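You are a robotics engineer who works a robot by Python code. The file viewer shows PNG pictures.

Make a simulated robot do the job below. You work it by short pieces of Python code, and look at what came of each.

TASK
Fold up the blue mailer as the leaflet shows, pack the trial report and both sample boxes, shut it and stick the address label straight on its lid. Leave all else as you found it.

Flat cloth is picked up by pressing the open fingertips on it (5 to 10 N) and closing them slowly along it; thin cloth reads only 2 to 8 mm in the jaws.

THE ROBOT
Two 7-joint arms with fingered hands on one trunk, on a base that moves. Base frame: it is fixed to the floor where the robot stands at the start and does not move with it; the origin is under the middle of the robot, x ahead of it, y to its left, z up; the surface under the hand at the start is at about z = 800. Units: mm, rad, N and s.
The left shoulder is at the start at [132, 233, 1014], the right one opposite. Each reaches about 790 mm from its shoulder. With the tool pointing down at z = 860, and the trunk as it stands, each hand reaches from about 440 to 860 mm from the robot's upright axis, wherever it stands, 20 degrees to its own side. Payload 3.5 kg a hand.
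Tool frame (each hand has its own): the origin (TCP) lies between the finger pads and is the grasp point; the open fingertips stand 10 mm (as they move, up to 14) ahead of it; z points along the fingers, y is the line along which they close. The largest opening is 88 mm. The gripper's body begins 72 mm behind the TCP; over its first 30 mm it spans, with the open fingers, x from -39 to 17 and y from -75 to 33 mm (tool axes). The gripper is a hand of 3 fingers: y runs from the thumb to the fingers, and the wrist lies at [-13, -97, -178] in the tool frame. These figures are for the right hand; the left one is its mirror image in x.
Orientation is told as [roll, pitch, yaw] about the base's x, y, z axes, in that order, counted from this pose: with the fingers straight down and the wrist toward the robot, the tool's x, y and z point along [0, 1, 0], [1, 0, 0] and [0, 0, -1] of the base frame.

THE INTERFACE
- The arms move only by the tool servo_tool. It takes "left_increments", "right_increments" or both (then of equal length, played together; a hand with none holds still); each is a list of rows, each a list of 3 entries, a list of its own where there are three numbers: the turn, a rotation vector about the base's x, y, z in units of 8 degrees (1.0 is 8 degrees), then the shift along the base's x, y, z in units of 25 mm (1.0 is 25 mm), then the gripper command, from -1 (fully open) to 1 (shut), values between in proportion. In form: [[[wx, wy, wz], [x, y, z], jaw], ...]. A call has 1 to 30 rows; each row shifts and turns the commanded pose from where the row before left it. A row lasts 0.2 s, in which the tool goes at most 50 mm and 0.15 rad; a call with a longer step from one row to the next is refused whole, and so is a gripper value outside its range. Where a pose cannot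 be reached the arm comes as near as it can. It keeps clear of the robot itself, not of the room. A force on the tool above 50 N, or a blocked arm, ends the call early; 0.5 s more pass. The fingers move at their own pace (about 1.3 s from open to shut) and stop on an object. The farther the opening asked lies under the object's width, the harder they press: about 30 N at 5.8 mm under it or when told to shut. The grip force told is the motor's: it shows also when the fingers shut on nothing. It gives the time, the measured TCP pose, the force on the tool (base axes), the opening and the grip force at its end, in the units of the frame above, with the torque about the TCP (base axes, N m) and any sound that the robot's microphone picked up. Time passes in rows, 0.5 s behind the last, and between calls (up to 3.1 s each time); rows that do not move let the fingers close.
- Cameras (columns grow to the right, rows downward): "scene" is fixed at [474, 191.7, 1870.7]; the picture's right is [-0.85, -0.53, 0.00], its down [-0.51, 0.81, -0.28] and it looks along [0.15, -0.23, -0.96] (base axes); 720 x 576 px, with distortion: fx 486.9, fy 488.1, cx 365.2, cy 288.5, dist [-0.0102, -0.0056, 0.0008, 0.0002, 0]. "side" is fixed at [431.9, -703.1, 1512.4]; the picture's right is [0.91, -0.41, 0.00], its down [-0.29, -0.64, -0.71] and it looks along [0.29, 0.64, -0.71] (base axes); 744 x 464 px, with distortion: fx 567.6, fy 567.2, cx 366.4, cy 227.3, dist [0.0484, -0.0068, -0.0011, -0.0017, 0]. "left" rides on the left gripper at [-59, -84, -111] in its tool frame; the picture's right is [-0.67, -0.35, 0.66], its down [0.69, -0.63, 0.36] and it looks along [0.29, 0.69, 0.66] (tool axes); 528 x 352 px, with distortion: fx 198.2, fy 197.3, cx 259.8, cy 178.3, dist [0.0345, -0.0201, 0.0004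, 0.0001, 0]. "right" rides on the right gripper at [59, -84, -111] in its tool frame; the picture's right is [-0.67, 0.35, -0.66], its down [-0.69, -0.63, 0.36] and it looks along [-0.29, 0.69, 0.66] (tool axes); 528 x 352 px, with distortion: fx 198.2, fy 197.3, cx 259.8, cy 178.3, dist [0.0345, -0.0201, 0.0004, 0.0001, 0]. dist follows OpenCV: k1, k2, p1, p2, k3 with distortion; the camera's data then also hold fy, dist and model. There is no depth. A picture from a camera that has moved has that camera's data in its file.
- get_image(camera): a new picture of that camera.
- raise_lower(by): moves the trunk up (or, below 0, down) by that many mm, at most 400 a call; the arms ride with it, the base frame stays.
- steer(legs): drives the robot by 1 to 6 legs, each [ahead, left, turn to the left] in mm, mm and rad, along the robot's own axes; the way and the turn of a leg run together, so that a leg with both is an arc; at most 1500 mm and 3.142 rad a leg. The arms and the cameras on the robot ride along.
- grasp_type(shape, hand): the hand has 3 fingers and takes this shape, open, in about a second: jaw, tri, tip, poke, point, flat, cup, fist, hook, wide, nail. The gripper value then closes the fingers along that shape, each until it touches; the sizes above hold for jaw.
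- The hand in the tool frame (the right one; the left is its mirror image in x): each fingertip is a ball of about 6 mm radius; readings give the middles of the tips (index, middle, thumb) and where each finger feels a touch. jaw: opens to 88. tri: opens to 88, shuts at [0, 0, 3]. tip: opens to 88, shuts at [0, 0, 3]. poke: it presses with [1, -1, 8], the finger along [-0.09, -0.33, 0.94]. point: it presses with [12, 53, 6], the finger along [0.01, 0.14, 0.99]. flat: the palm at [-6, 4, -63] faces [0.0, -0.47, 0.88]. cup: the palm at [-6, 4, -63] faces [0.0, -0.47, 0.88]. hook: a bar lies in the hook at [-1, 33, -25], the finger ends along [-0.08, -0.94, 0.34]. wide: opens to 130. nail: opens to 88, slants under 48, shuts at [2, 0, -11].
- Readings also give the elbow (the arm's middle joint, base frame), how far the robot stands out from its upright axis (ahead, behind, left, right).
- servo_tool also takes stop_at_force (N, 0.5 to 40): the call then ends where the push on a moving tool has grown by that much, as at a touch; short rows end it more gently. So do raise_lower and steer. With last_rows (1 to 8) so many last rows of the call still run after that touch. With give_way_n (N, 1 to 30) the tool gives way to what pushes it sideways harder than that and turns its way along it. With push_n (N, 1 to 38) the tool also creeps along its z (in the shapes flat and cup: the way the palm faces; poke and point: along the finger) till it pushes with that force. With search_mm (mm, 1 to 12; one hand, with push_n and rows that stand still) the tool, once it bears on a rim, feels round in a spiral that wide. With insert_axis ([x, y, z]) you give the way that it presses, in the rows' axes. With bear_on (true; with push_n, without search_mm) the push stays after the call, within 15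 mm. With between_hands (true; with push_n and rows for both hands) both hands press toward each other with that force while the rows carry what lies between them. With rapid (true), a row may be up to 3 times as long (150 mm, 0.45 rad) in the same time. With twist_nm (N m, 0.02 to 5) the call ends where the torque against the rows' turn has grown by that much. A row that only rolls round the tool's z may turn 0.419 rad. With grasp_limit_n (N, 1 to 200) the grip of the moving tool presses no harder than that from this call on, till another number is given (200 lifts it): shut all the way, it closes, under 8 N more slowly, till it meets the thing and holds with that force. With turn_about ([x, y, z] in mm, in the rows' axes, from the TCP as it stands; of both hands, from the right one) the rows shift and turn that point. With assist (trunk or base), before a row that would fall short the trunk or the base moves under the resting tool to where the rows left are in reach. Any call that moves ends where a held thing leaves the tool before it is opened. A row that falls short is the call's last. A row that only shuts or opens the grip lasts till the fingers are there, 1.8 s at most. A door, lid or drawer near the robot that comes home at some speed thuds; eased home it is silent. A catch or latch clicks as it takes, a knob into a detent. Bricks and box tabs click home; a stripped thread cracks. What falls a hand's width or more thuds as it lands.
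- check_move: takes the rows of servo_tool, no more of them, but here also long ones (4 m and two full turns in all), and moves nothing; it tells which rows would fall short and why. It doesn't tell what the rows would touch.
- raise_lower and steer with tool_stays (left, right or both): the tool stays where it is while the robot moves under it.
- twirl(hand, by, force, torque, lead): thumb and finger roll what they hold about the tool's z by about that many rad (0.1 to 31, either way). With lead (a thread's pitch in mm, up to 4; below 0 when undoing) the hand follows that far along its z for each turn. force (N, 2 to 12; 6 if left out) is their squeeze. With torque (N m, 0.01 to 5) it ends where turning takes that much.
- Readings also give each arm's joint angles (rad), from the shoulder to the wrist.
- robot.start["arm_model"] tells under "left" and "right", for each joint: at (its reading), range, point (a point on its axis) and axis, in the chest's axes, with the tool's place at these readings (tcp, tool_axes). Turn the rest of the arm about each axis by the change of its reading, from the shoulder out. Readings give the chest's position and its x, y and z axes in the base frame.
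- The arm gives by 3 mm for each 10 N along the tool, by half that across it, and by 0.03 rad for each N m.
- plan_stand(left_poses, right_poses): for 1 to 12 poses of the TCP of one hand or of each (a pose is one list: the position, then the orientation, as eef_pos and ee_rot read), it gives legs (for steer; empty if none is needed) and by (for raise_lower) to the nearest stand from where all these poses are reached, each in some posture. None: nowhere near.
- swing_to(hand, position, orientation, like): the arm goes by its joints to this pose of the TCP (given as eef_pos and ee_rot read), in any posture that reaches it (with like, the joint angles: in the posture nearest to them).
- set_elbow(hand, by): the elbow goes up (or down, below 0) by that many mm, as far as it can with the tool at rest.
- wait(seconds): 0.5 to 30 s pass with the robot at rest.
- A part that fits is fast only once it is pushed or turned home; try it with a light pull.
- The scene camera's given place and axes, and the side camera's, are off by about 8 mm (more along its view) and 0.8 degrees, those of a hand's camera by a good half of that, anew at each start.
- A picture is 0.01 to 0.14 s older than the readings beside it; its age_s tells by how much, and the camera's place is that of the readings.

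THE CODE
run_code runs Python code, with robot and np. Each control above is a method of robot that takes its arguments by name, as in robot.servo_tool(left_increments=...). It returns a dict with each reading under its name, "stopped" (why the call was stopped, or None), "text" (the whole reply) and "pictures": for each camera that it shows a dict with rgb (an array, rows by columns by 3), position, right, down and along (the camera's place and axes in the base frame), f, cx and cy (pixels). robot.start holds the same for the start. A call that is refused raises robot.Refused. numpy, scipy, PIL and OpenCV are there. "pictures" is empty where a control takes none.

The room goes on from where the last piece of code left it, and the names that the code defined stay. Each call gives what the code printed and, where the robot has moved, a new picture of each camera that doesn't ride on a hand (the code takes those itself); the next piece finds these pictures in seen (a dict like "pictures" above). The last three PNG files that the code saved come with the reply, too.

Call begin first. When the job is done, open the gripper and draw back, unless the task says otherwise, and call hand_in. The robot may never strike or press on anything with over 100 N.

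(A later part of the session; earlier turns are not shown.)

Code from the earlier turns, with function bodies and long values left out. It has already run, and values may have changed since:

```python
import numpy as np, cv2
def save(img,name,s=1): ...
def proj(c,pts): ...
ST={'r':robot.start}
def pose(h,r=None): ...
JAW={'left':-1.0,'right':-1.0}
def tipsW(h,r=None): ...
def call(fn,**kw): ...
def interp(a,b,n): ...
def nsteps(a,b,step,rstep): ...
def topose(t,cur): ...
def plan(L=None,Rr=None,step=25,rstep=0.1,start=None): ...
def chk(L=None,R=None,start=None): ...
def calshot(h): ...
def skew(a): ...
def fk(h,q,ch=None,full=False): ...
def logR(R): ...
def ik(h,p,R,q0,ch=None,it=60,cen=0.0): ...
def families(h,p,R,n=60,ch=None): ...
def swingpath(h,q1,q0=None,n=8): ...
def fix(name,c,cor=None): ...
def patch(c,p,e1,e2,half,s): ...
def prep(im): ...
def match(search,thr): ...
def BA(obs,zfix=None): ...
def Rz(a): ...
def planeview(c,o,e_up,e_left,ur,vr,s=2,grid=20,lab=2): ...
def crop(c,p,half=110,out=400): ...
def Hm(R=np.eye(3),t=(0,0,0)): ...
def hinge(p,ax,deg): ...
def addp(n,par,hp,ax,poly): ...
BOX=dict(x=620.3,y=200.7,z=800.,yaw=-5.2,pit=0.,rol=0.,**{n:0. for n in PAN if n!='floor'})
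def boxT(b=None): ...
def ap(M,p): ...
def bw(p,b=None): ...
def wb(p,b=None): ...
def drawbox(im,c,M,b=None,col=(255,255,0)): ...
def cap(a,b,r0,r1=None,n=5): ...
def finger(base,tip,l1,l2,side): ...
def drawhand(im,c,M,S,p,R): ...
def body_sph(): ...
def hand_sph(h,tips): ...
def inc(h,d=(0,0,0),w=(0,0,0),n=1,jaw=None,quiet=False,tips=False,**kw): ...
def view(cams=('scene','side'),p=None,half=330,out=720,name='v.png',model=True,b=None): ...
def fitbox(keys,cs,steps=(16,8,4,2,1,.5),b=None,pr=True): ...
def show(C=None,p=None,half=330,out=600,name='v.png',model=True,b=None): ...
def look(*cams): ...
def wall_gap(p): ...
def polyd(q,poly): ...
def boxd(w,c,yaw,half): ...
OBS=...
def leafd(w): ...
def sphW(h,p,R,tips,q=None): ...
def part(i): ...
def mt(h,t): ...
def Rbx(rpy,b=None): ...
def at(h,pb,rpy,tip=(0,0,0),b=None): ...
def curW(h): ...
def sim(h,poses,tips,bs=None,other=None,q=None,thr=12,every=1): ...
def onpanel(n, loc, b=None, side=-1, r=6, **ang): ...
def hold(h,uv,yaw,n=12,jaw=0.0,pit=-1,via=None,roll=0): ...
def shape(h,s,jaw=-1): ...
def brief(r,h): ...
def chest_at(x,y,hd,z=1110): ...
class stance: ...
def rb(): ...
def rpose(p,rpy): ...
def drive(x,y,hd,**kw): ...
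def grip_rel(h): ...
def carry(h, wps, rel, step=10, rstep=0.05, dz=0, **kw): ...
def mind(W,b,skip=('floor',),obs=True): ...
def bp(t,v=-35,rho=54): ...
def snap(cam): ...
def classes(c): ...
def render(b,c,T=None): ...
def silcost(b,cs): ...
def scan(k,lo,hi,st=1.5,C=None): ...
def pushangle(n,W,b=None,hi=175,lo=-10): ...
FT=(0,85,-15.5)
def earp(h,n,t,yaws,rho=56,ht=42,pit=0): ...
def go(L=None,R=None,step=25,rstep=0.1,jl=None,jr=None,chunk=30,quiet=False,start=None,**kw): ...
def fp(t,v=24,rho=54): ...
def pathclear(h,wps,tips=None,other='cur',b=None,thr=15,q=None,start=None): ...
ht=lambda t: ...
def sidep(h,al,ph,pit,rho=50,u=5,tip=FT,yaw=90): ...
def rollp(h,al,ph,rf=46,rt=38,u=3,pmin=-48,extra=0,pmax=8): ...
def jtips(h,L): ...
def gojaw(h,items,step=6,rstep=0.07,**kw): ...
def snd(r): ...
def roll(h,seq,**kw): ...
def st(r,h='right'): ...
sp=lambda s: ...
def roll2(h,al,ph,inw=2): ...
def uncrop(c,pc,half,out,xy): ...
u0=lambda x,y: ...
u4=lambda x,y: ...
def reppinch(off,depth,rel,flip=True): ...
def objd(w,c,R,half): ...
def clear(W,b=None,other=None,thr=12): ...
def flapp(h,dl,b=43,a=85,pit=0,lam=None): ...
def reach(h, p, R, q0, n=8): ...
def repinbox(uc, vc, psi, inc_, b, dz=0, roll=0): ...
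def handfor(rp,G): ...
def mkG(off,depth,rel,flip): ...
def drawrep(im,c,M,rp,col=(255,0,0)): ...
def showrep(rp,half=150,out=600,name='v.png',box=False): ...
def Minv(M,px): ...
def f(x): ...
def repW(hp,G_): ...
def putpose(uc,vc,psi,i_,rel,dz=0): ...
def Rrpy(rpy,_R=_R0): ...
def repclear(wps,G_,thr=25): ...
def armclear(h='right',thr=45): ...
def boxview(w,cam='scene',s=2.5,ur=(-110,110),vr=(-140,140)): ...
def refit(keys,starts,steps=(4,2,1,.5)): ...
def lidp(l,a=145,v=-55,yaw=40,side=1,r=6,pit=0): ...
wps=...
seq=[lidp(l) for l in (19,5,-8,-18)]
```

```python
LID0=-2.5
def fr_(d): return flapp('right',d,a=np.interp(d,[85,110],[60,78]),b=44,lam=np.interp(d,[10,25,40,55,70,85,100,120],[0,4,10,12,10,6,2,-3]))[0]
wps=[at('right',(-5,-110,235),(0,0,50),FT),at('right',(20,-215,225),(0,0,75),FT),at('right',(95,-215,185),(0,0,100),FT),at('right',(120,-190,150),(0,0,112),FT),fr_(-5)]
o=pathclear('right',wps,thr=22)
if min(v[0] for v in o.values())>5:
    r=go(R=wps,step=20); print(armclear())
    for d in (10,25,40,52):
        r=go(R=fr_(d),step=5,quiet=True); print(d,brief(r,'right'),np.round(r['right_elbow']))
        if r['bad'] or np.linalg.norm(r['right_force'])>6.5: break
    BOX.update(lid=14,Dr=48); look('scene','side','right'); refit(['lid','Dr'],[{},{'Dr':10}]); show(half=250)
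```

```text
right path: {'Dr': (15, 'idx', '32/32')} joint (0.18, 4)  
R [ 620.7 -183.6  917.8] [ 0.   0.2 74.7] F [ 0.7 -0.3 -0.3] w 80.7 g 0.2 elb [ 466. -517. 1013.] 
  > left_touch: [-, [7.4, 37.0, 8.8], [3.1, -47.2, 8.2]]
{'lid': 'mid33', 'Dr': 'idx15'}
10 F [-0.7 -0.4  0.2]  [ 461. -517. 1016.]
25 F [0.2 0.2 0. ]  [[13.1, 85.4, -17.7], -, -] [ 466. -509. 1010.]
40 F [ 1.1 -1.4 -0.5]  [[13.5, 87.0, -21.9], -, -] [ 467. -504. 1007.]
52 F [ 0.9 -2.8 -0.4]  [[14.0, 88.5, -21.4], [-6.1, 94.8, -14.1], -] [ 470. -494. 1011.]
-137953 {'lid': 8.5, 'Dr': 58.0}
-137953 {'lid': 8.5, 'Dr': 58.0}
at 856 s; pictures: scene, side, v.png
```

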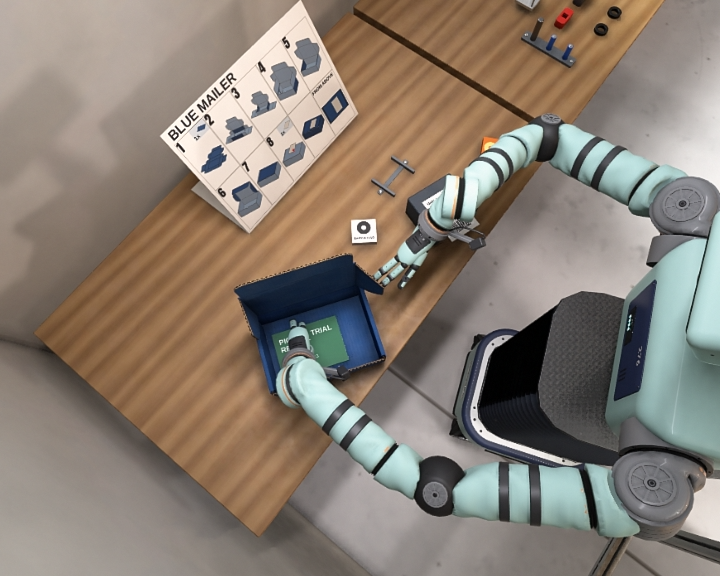

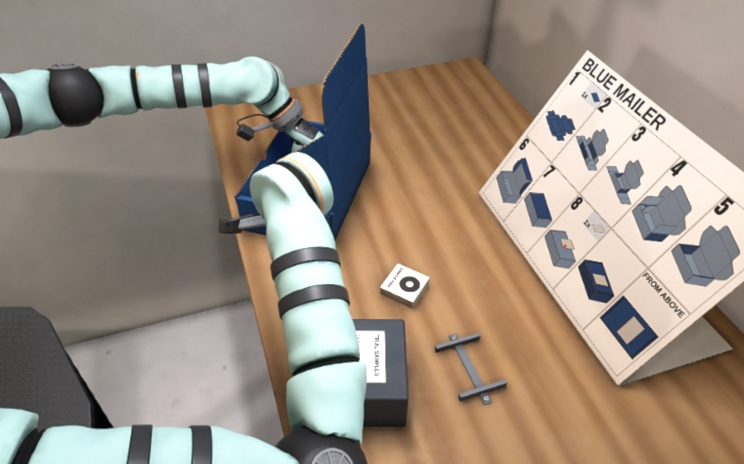

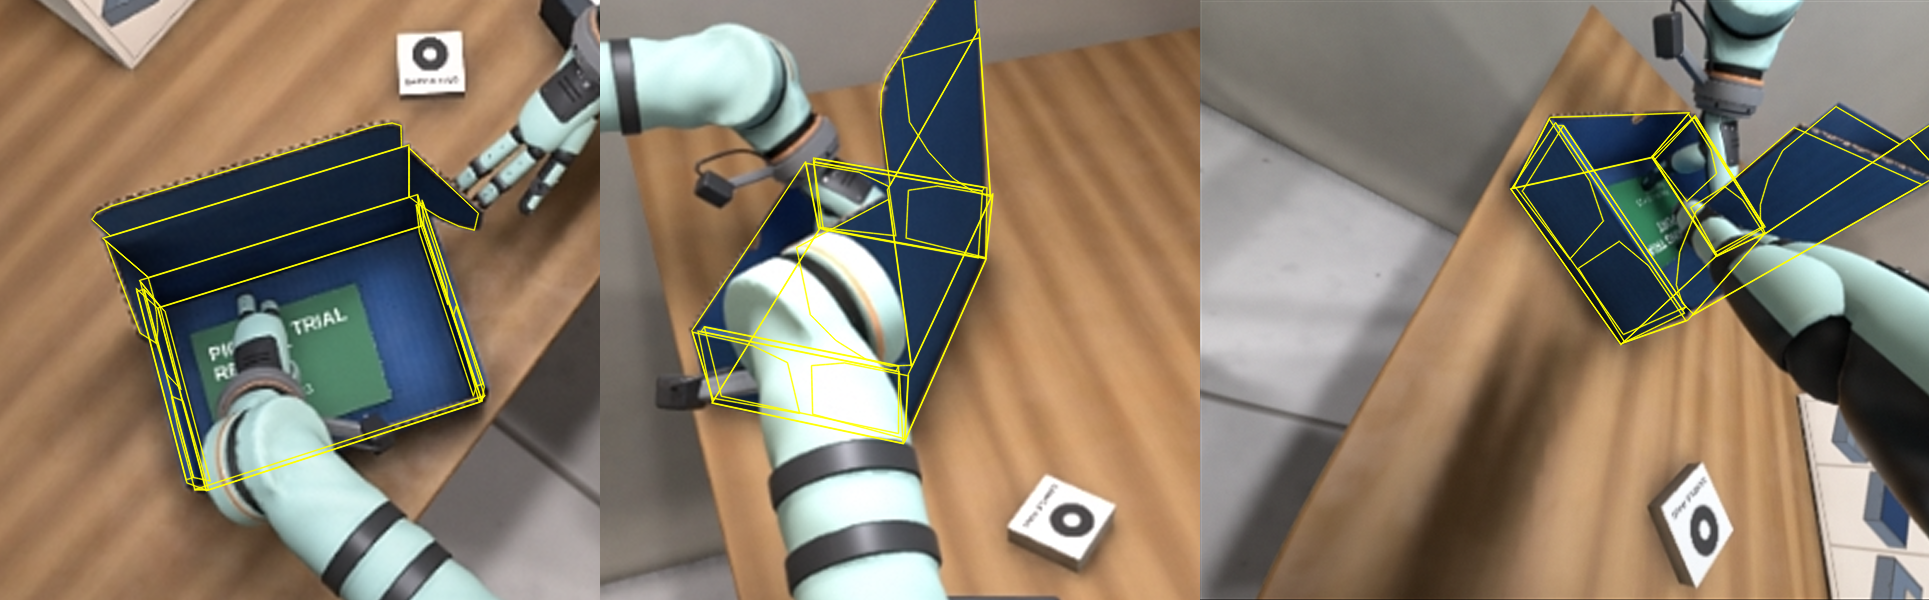

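```python
ok=True
for d in (65,78,90,102,113,122):
    r=go(R=fr_(d),step=5,quiet=True); print(d,brief(r,'right'),np.round(r['right_elbow']))
    if r['bad'] or np.linalg.norm(r['right_force'])>7: ok=False; break
BOX.update(lid=-5,Dr=136); look('scene','side','right'); fitbox(['lid'],ST['C'],steps=(4,2,1,.5)); show(half=250,name='a.png')
if ok:
    r=go(R=[fr_(d) for d in (110,95,80,62)],step=6)
    BOX.update(lid=-3,Dr=90); look('scene','side','right'); refit(['lid','Dr'],[{},{'Dr':6}]); show(half=250)
```

```text
65 F [ 1.1 -3.9  0. ]  [-, [-6.1, 94.2, -13.8], -] [ 471. -484. 1008.]
78 F [ 1.  -3.9 -1.6]  [-, [-12.5, 95.0, -14.6], -] [ 475. -472. 1012.]
90 F [ 0.7 -4.2 -1.6]  [-, [-12.8, 96.1, -16.6], -] [ 479. -467. 1017.]
102 F [-0.1 -3.4 -1. ]  [-, [-12.4, 95.2, -14.4], -] [ 481. -455. 1026.]
113 F [-1.4 -3.1 -0.4]  [-, [-13.5, 97.2, -18.6], -] [ 488. -444. 1030.]
122 F [-1.  -1.8  1.6]  [-, [-11.6, 96.3, -18.0], -] [ 490. -437. 1032.]
{'x': 659.6, 'y': 84.6, 'z': 800.0, 'yaw': -39.4, 'F': 85.5, 'B': 85.5, 'lid': -7.5, 'eFl': 89.5, 'eBl': 90.0, 'Sl': 89.0, 'Pl': 90.0, 'Il': 90.0, 'Dl': 92.5, 'eFr': 88.5, 'eBr': 90.0, 'Sr': 90.5, 'Pr': 90.0, 'Ir': 90.0, 'Dr': 136.0}
R [ 570.8 -128.5  918.3] [-0.1  0.3 63.5] F [ 0.1  0.5 -0.7] w 0.0 g 0.0 elb [ 473. -485. 1013.] 
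  > left_touch: [-, [7.4, 37.3, 9.1], [3.1, -46.5, 8.2]]
-159052 {'lid': -2.5, 'Dr': 94.5}
-159005 {'lid': -2.5, 'Dr': 104.5}
at 865 s; pictures: scene, side, a.png, v.png
```

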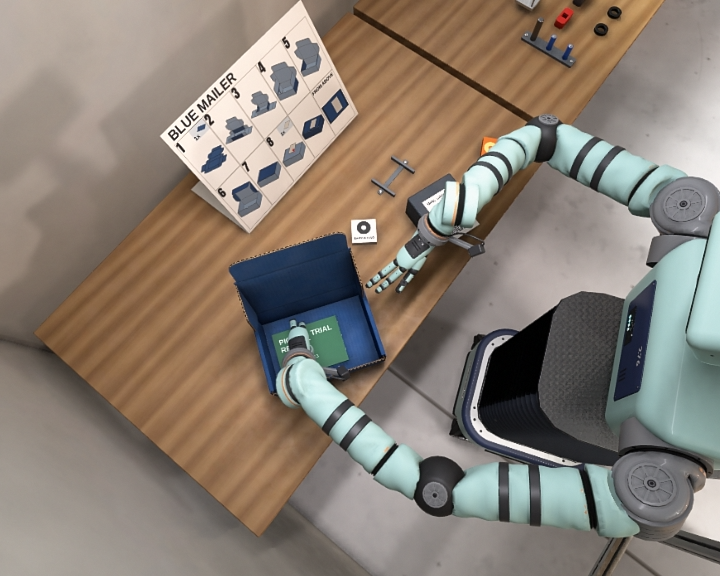

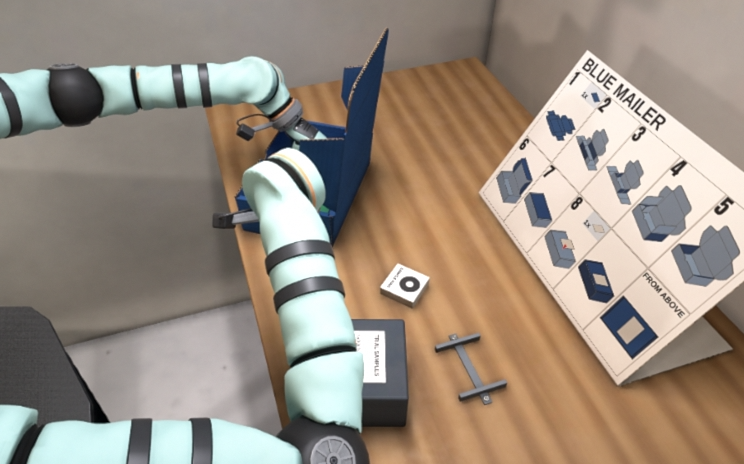

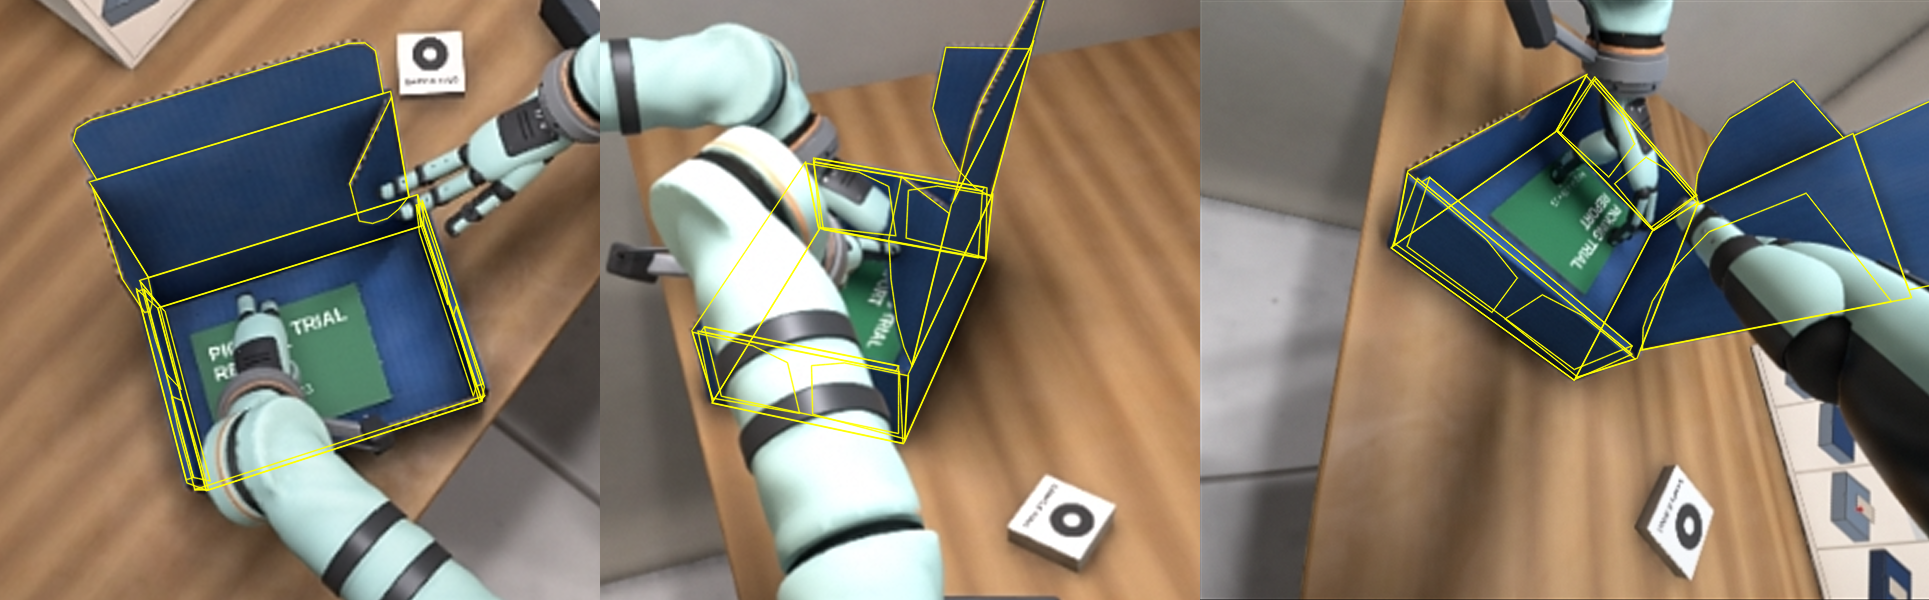

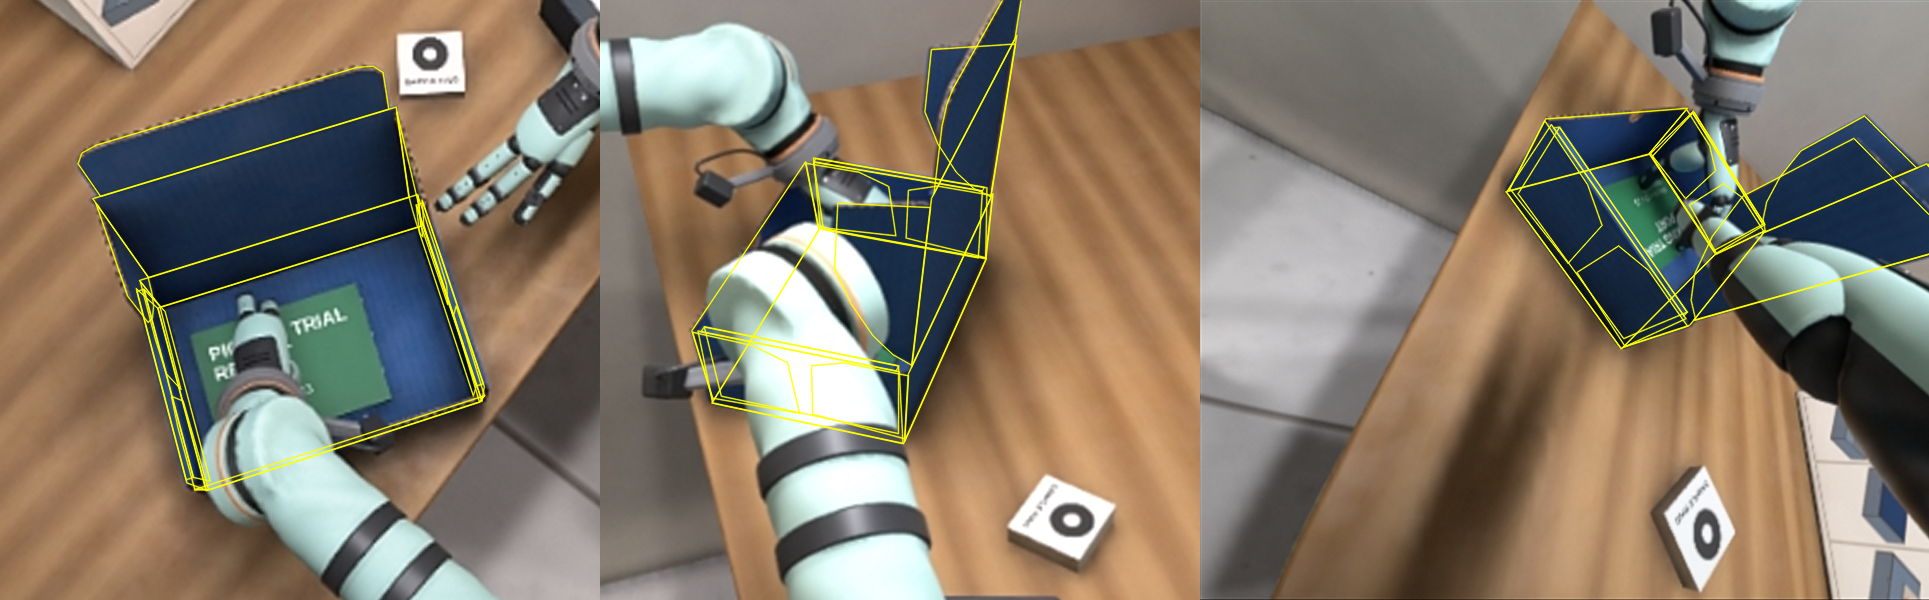

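```python
BOX.update(Dr=92)
r=go(R=[at('right',(40,-215,185),(0,0,90),FT),(np.array([560,-330,1040.]),(0,0,35))],step=20)
r=shape('right','jaw')
r=go(L=[at('left',(-4,45,60),(0,-1,3)),at('left',(-15,45,115),(0,-1,3))],chunk=6,step=15)
JAW['left']=0.1
wp=[at('left',(-85,35,120),(0,0,0)),at('left',(-85,35,55),(0,0,0))]
r=go(L=wp[0],step=15); 
look('scene','side','left'); refit(['x','y','yaw','lid'],[{}]); wp[1]=at('left',(-85,35,55),(0,0,0))
print(np.round([wb(t) for t in tipsW('left')]))
r=go(L=wp[1],step=12,stop_at_force=4)
r=inc('left',n=2,jaw=1,grasp_limit_n=28,tips=True)
REL=grip_rel('left')
r=carry('left',[(660,80,-20),(650,65,0),(650,60,15)],REL)
look('scene','side'); fitbox(['x','y','yaw'],ST['C']); show()
```

```text
R [ 561.1 -330.  1038.4] [ 0.2  0.1 35.4] F [-0.2 -0.2  0.5] w 0.0 g 0.1 elb [ 384. -650. 1133.] 
  > left_touch: [-, [6.6, 37.5, 9.4], [2.2, -47.7, 8.0]]
L [683.4 114.1 825. ] [ -0.5  -0.8 -38.6] F [ 0.5  0.2 -0.5] w 68.5 g 0.0 elb [ 324.  200. 1033.] gap 353
STOPPED: stopped in row 3 (left hand): the held thing left the tool; the commanded pose is now the measured one
L [615.2 166.3 919.2] [  0.3  -0.3 -39.4] F [-0.4 -0.3 -0.4] w 39.0 g 0.1 elb [ 262.  284. 1076.] gap 272
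-201843 {'x': 658.6, 'y': 83.6, 'yaw': -39.4, 'lid': -2.0}
[[ -60.   31.  116.]
 [ -61.   46.  116.]
 [-112.   37.  117.]]
L [615.4 163.8 854.3] [ -0.3   0.4 -39.4] F [-0.7  0.1  1.2] w 39.0 g 0.1 elb [ 264.  278. 1043.] gap 278
L [615.2 163.8 854.4] [ -0.2   0.4 -39.4] F [ 0.5 -0.7 -0.2] w 0.0 g 28.2 elb [ 264.  278. 1043.] gap 278
   tips [[615.1, 156.9, 851.5], [624.9, 168.0, 851.0], [611.1, 167.3, 851.9]]
  > left_touch: [[-5.2, 1.0, 3.3], [9.8, 0.5, 2.8], [0.0, -1.6, 1.7]]
L [560.4  71.6 856.3] [ 0.   0.1 15. ] F [ 0.2 -1.4 -0.1] w 0.0 g 28.4 elb [ 271.  271. 1049.] gap 284
  > left_touch: [[-5.2, 0.9, 3.2], [8.2, 2.4, 2.1], [0.3, -1.8, 2.2]]
expect [650.8  60.1  15. ]
{'x': 645.8, 'y': 49.1, 'z': 800.0, 'yaw': 7.5, 'F': 85.5, 'B': 85.5, 'lid': -2.0, 'eFl': 89.5, 'eBl': 90.0, 'Sl': 89.0, 'Pl': 90.0, 'Il': 90.0, 'Dl': 92.5, 'eFr': 88.5, 'eBr': 90.0, 'Sr': 90.5, 'Pr': 90.0, 'Ir': 90.0, 'Dr': 92.0}
at 884 s; pictures: scene, side, v.png
```

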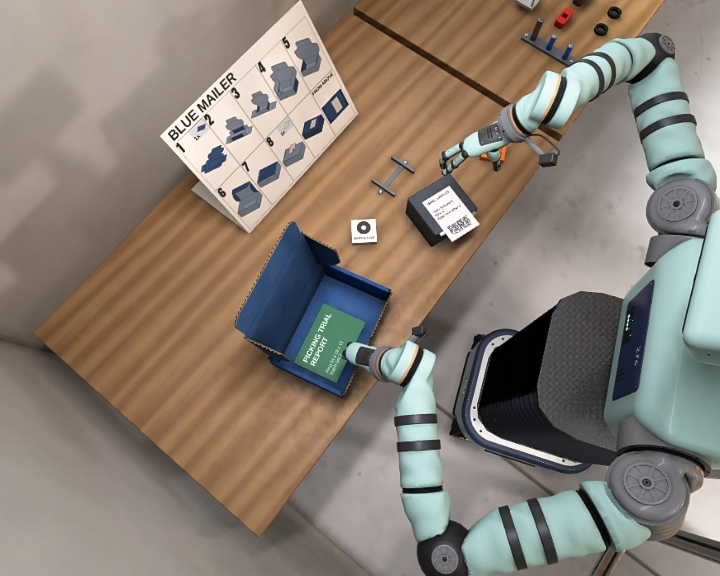

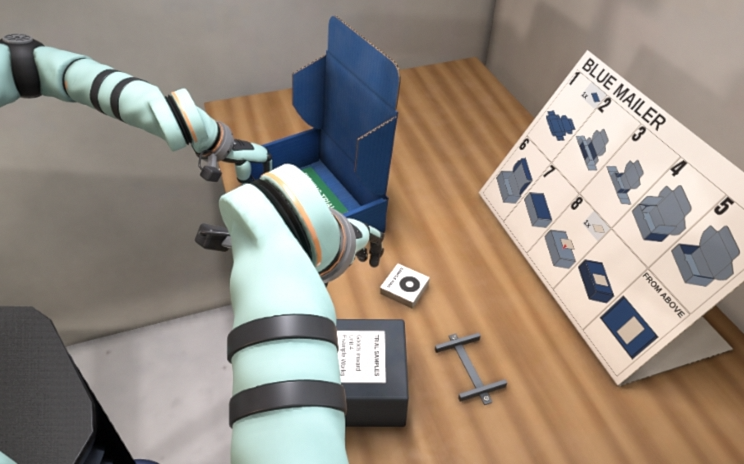

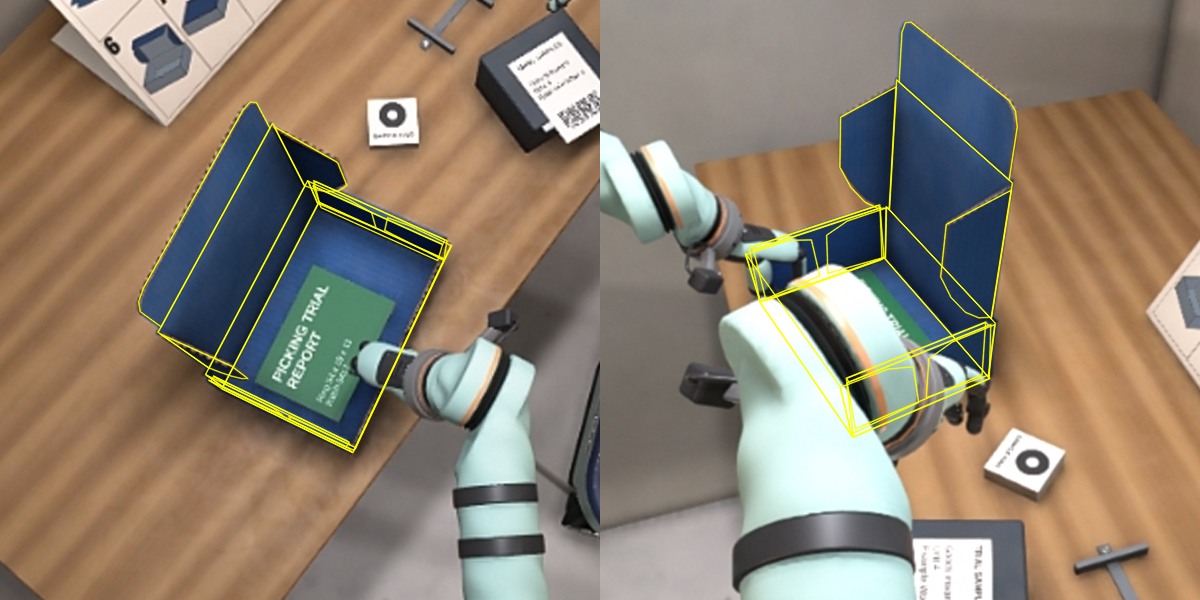

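```python
REL=grip_rel('left')
r=carry('left',[(645,50,17)],REL)
r=inc('left',n=2,jaw=0.1,quiet=True)
r=inc('left',(0,0,80),n=5)
if r['stopped']: r=inc('left',(0,0,935-pose('left')[0][2]),n=5)
r=go(L=(np.array([540,260,1010.]),(0,0,-10)),chunk=6)
look('scene','side','left'); refit(['x','y','yaw','lid'],[{}])
Wp=(np.array([720,-187,814.]),Rrpy(np.radians([0,0,35])))
up=lambda P,dz:(P[0]+[0,0,dz],P[1])
pathclear('right',[up(Wp,170),up(Wp,60),Wp],tips=jtips('right',88),thr=30)
PW=at('right',(0,57,24),(0,0,0))
pathclear('right',[up(Wp,150),at('right',(-50,-160,160),(0,0,12)),at('right',(-30,-40,150),(0,0,3)),up(PW,110),PW],start=Wp,tips=jtips('right',80),thr=25)
save(boxview(10),'v.png')
```

```text
L [555.9  57.4 856.4] [ 0.1  0.2 24.2] F [ 0.4 -0.3  0. ] w 0.0 g 27.9 elb [ 284.  261. 1048.] gap 294
  > left_touch: [[-3.6, 0.9, 2.7], [9.2, 2.3, 3.1], [-0.3, -2.5, 1.4]]
expect [643.8  49.   16.8]
L [557.2  57.6 934.8] [ 0.1  0.2 24.4] F [ 0.4 -1.   0.1] w 39.5 g 0.1 elb [ 290.  262. 1096.] gap 293
L [ 539.   260.8 1011.5] [-0.3 -0.2 -9.9] F [-0.2 -0.9 -0.4] w 39.5 g 0.0 elb [ 168.  337. 1122.] gap 224
-251808 {'x': 646.8, 'y': 54.0, 'yaw': 19.2, 'lid': -0.5}
right path: {'white': (8, 'thumb', '27/27'), 'table': (5, 'mid', '27/27')} joint (0.29, 4)  
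right path: {'table': (5, 'mid', '0/41'), 'white': (4, 'idx', '0/41'), 'Dr': (4, 'mid', '21/41'), 'lid': (20, 'mid', '39/41'), 'B': (17, 'mid', '41/41'), 'floor': (12, 'mid', '41/41')} joint (0.21, 2)
at 892 s; pictures: scene, side, v.png
```

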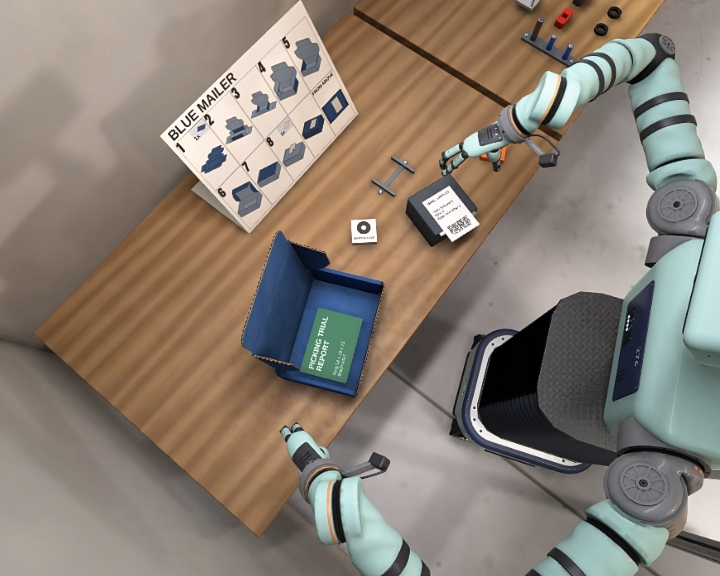

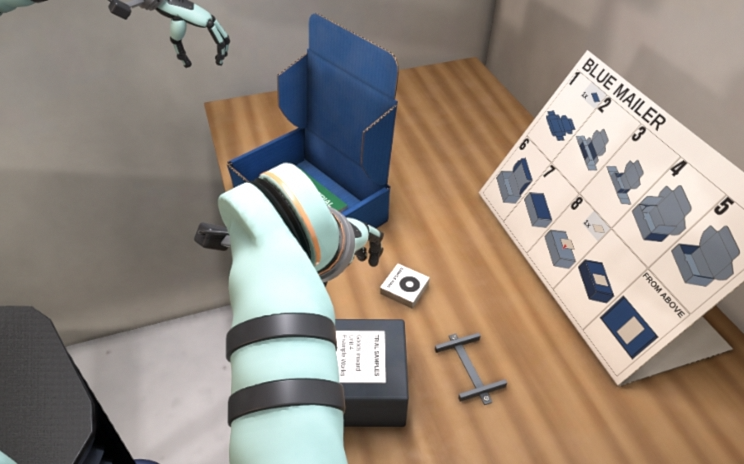

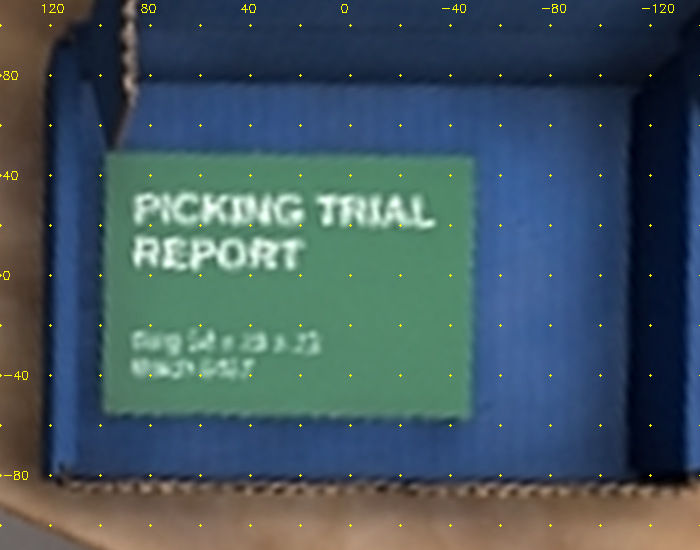

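```python
r=go(R=[up(Wp,170),up(Wp,45)],jr=-0.9,step=22)
look('scene','side','right')
def drawcub(im,c,M,cn,yaw,hf,col=(255,0,0)):
    cs=np.array([[sx*hf[0],sy*hf[1],sz*hf[2]] for sz in(1,-1) for sx,sy in((1,1),(1,-1),(-1,-1),(-1,1))])@Rz(yaw).T+cn
    px=np.array([proj(c,p) for p in cs]).reshape(-1,2)@M[:,:2].T+M[:,2]
    for k in (0,4): cv2.polylines(im,[np.round(px[k:k+4]).astype(np.int32)],True,col,1,cv2.LINE_AA)
def showcub(o,half=110,out=500,name='v.png'):
    ims=[]
    for n,c in ST['C'].items():
        im,M=crop(c,o[0],half,out); drawcub(im,c,M,*o); ims.append(im)
    save(np.hstack(ims),name)
showcub(OBS['white']); print(((tipsW('right')-OBS['white'][0])@Rz(35)).round(1))
```

```text
R [ 719.5 -187.9  860.5] [ 0.1  0.1 34.8] F [ 0.6 -0.1  1.3] w 81.6 g 0.0 elb [ 475. -482. 1004.] 
[[ 47.5   4.9  47.4]
 [ 46.1  -9.   47.7]
 [-49.7  -0.2  49.2]]
at 896 s; pictures: scene, side, v.png
```

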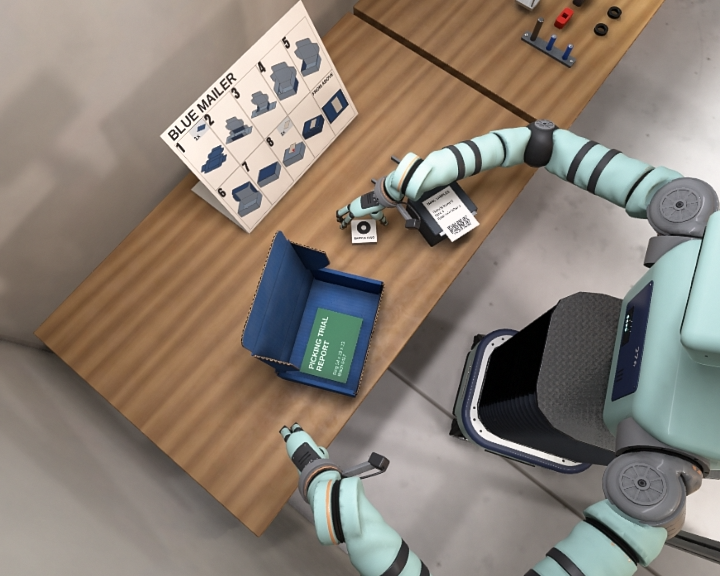

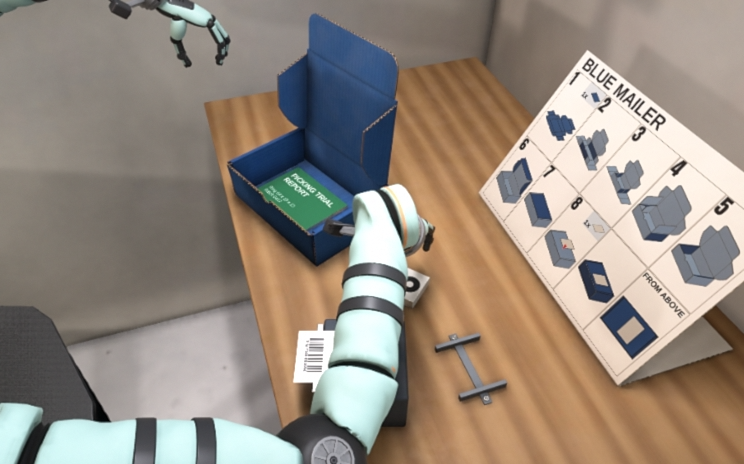

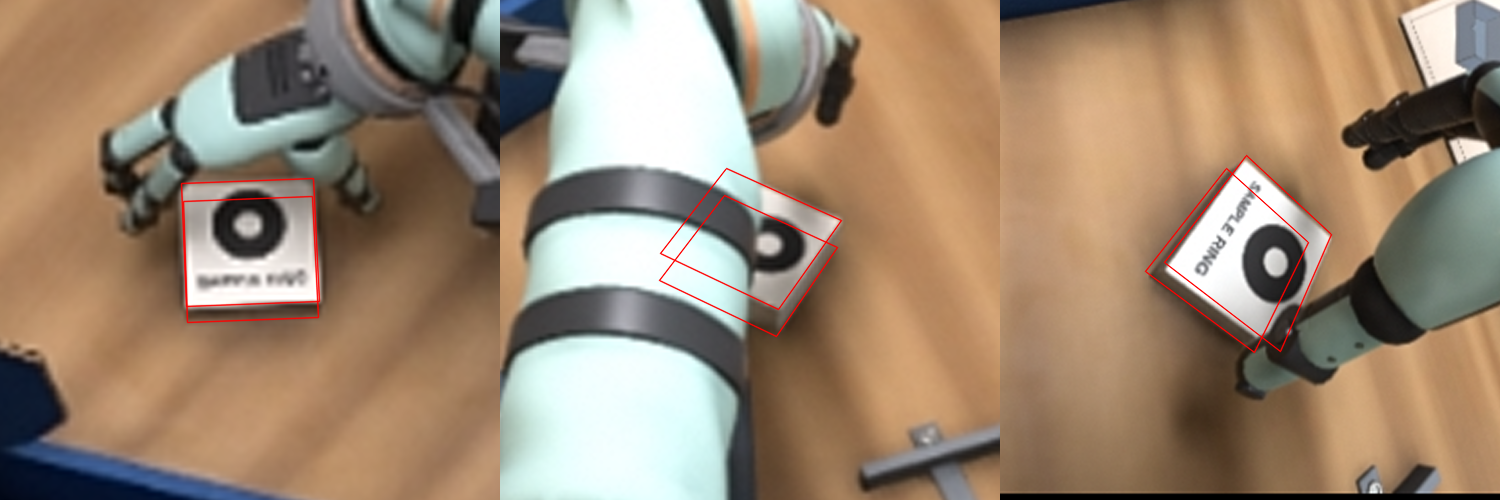

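```python
r=go(R=(Wp[0]+[0.5,1,-0.5],Wp[1]),step=8,stop_at_force=4); print(armclear(thr=35))
r=inc('right',n=2,jaw=1,grasp_limit_n=18,tips=True)
if 50<r['right_grip_width']<62:
    r=inc('right',(0,0,40),n=6,tips=True)
    r=inc('right',n=3,quiet=True); print(brief(r,'right'))
look('scene','right'); p,R=pose('right'); showcub((p+[0,0,-4],35,np.array([29,29,9.5])))
```

```text
R [ 718.9 -186.6  814. ] [ 0.1  0.1 34.8] F [0.2 0.1 0.6] w 81.6 g 0.0 elb [ 464. -477.  979.] 
{'table': 'idx4', 'white': 'mid11'}
R [ 719.  -186.7  813.8] [ 0.1  0.1 34.8] F [ 0.3 -0.3  0.6] w 57.1 g 18.0 elb [ 464. -477.  979.] 
   tips [[741.2, -165.2, 810.5], [750.0, -176.0, 810.8], [689.4, -206.4, 810.7]]
  > right_touch: [[4.4, 25.9, 3.8], [-9.6, 26.0, 3.0], [-0.4, -32.1, 2.9]]
R [ 720.6 -185.   852.6] [ 0.1  0.1 34.8] F [-0.2  0.6 -1.6] w 54.5 g 17.8 elb [ 472. -478.  999.] 
   tips [[742.5, -165.0, 849.2], [750.0, -175.1, 849.1], [690.9, -204.4, 849.1]]
  > right_touch: [[4.1, 26.7, 2.5], [-9.1, 27.4, 3.0], [1.2, -32.3, 2.6]]
F [ 0.4 -0.1 -1.7]  [[3.9, 26.1, 3.0], [-8.3, 27.6, 3.1], [0.3, -32.2, 2.8]]
at 903 s; pictures: scene, side, v.png
```

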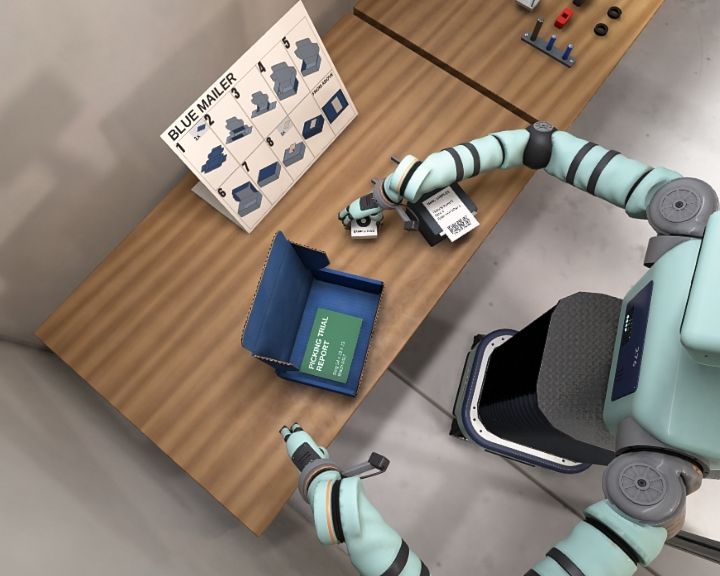

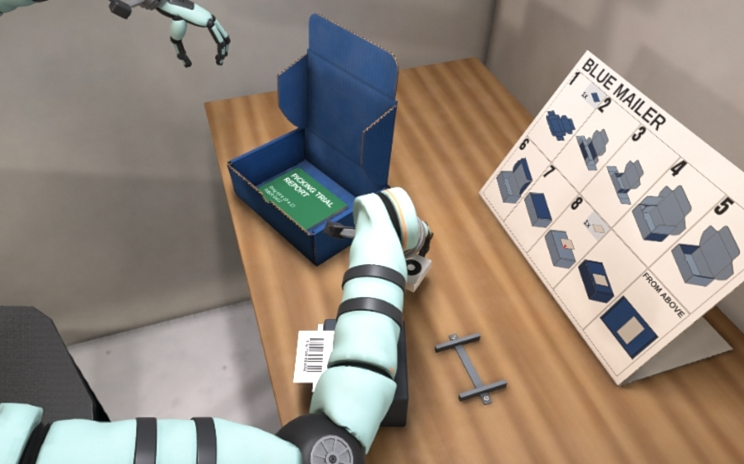

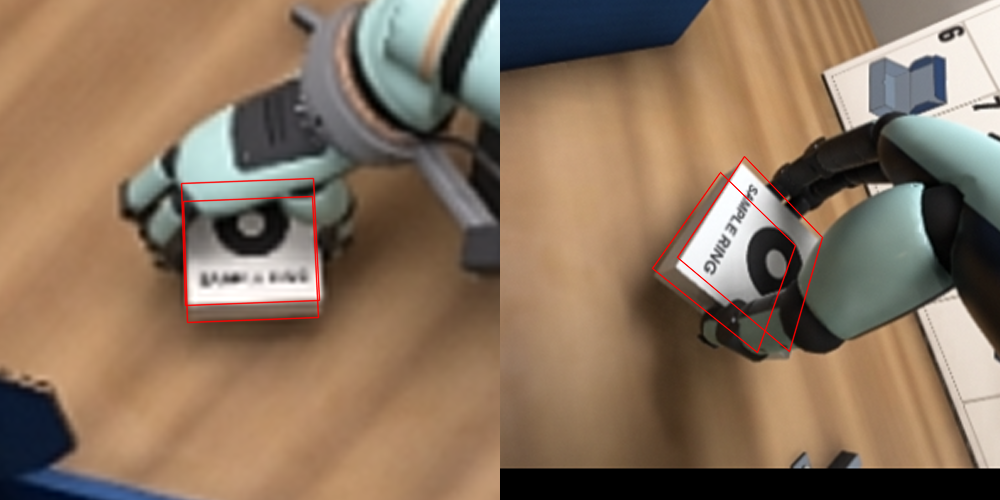

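```python
OBS.pop('white',None)
PW=at('right',(0,58,24),(0,0,0))
wps=[up(Wp,125),at('right',(-62,-175,135),(0,0,12)),at('right',(-58,-60,132),(0,0,3)),at('right',(-15,50,125),(0,0,0)),up(PW,70),up(PW,14)]
o=pathclear('right',wps,thr=25); chk(R=wps)
if min([v[0] for v in o.values()]+[99])>10:
    r=go(R=wps,step=16,grasp_limit_n=24); print(brief(r,'right'),armclear(thr=30))
    if not r['bad']:
        r=inc('right',(0,0,-20),n=10,stop_at_force=3); print(wb(pose('right')[0]).round(1))
look('scene','right'); show(half=200)
```

```text
right path: {'Dr': (24, 'mid', '18/36'), 'lid': (24, 'mid', '35/36'), 'B': (23, 'mid', '36/36')} joint (0.26, 2)  
every row is in reach
right fingertips at the last pose, as now bent (base frame): [[655.0, 122.0, 835.0], [659.0, 110.0, 835.0], [595.0, 97.0, 835.0]]
R [628.  107.5 836.8] [-0.1 -0.3 19.5] F [ 0.7 -0.2 -1.9] w 52.1 g 24.3 elb [ 407. -193. 1071.] 
  > right_touch: [[4.0, 25.2, 2.8], [-9.3, 27.4, 2.8], [-0.8, -31.8, 2.6]]
F [ 0.6 -0.4 -1.9]  [[4.0, 25.2, 2.8], [-9.3, 27.4, 2.8], [-0.8, -31.8, 2.6]] {'floor': 'mid24', 'B': 'mid23', 'lid': 'mid26', 'table': 'mid27'}
R [627.1 108.7 823.4] [-0.1 -0.2 19.5] F [ 0.2 -0.5 -1.3] w 52.0 g 24.0 elb [ 390. -183. 1064.] 
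STOPPED: stopped in row 9 (right hand): the force on the tool changed by as much as was asked; the commanded pose now lies on the row's line, as far along as the tool got
  > right_touch: [[3.9, 25.8, 3.4], [-8.5, 25.8, 2.7], [0.8, -32.3, 3.0]]
[-0.7 58.1 23.4]
at 914 s; pictures: scene, side, v.png
```

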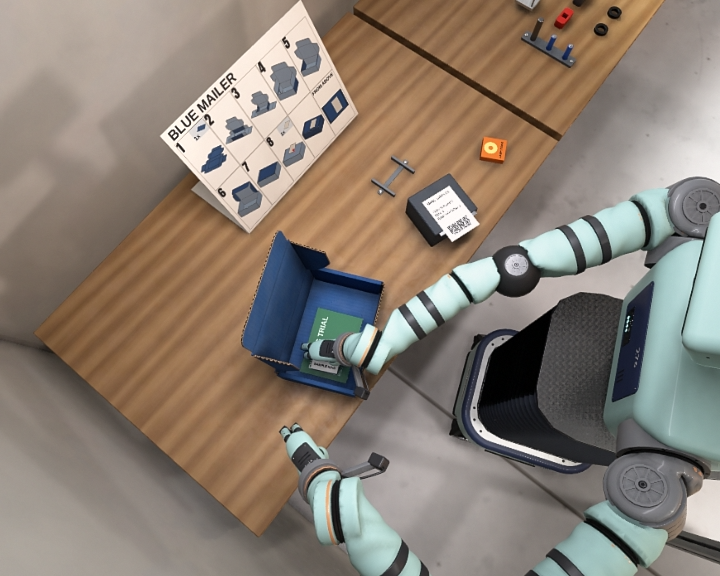

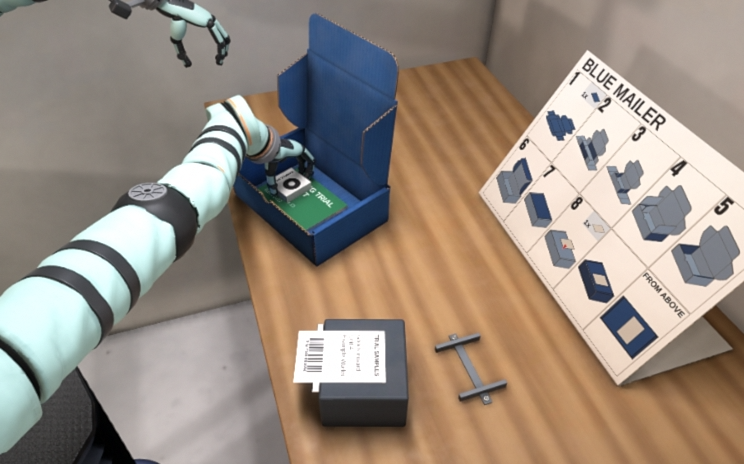

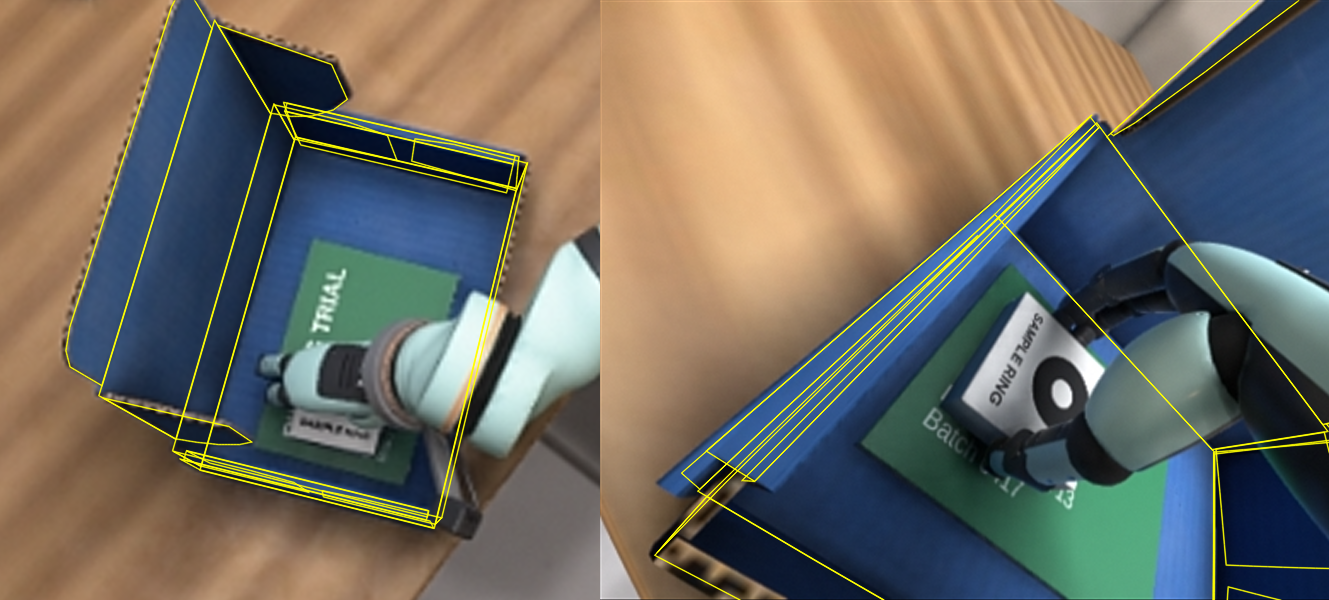

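```python
r=inc('right',(0,0,-0.7),n=1,quiet=True)
r=inc('right',n=2,jaw=-0.75,tips=True)
def go2(**kw):
    r=go(**kw)
    if r['stopped'] and 'held thing left' in r['stopped']: r=go(**kw)
    return r
r=go2(R=up(PW,110),step=12)
r=go(R=[at('right',(-60,-60,150),(0,0,3)),(np.array([600,-250,990.]),(0,0,20))],step=22)
look('scene','side','right')
ex=np.array([1.,0,0]); ey=np.array([0,1.,0])
ims=[planeview(ST['C'][n],[567,-540,z],ex,ey,(-55,55),(-55,55),s=5,grid=10) for n,z in (('scene',822),('right',822))]
save(np.hstack([boxview(29)]+ims),'v.png')
for yw in (20,-70):
    Op=(np.array([567,-540,815.]),Rrpy(np.radians([0,0,yw])))
    pathclear('right',[up(Op,170),Op],tips=jtips('right',90),thr=30); chk(R=[up(Op,170),Op])
```

```text
R [628.8 109.2 823. ] [-0.1 -0.2 19.5] F [-0.5 -0.3 -0.8] w 78.6 g 0.0 elb [ 391. -179. 1062.] 
   tips [[669.5, 129.5, 818.7], [673.9, 114.5, 818.9], [586.5, 94.2, 820.1]]
R [628.4 108.8 933.8] [-0.2 -0.1 19.2] F [ 0.  -0.3  0.1] w 78.8 g 0.1 elb [ 426. -205. 1131.] 
R [ 598.5 -251.3  992.6] [ 0.2  0.3 19.7] F [-0.6 -0.1  0.1] w 78.8 g 0.0 elb [ 440. -576. 1199.] 
right path: {'orange': (8, 'thumb', '32/32'), 'table': (6, 'mid', '32/32')} joint (0.23, 4)  
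every row is in reach
right fingertips at the last pose, as now bent (base frame): [[608.0, -518.0, 808.0], [613.0, -533.0, 808.0], [526.0, -554.0, 809.0]]
right path: {'orange': (8, 'thumb', '32/32'), 'table': (6, 'mid', '32/32')} joint (0.0, 7)  
every row is in reach
right fingertips at the last pose, as now bent (base frame): [[588.0, -579.0, 808.0], [574.0, -583.0, 808.0], [552.0, -496.0, 809.0]]
at 924 s; pictures: scene, side, v.png
```

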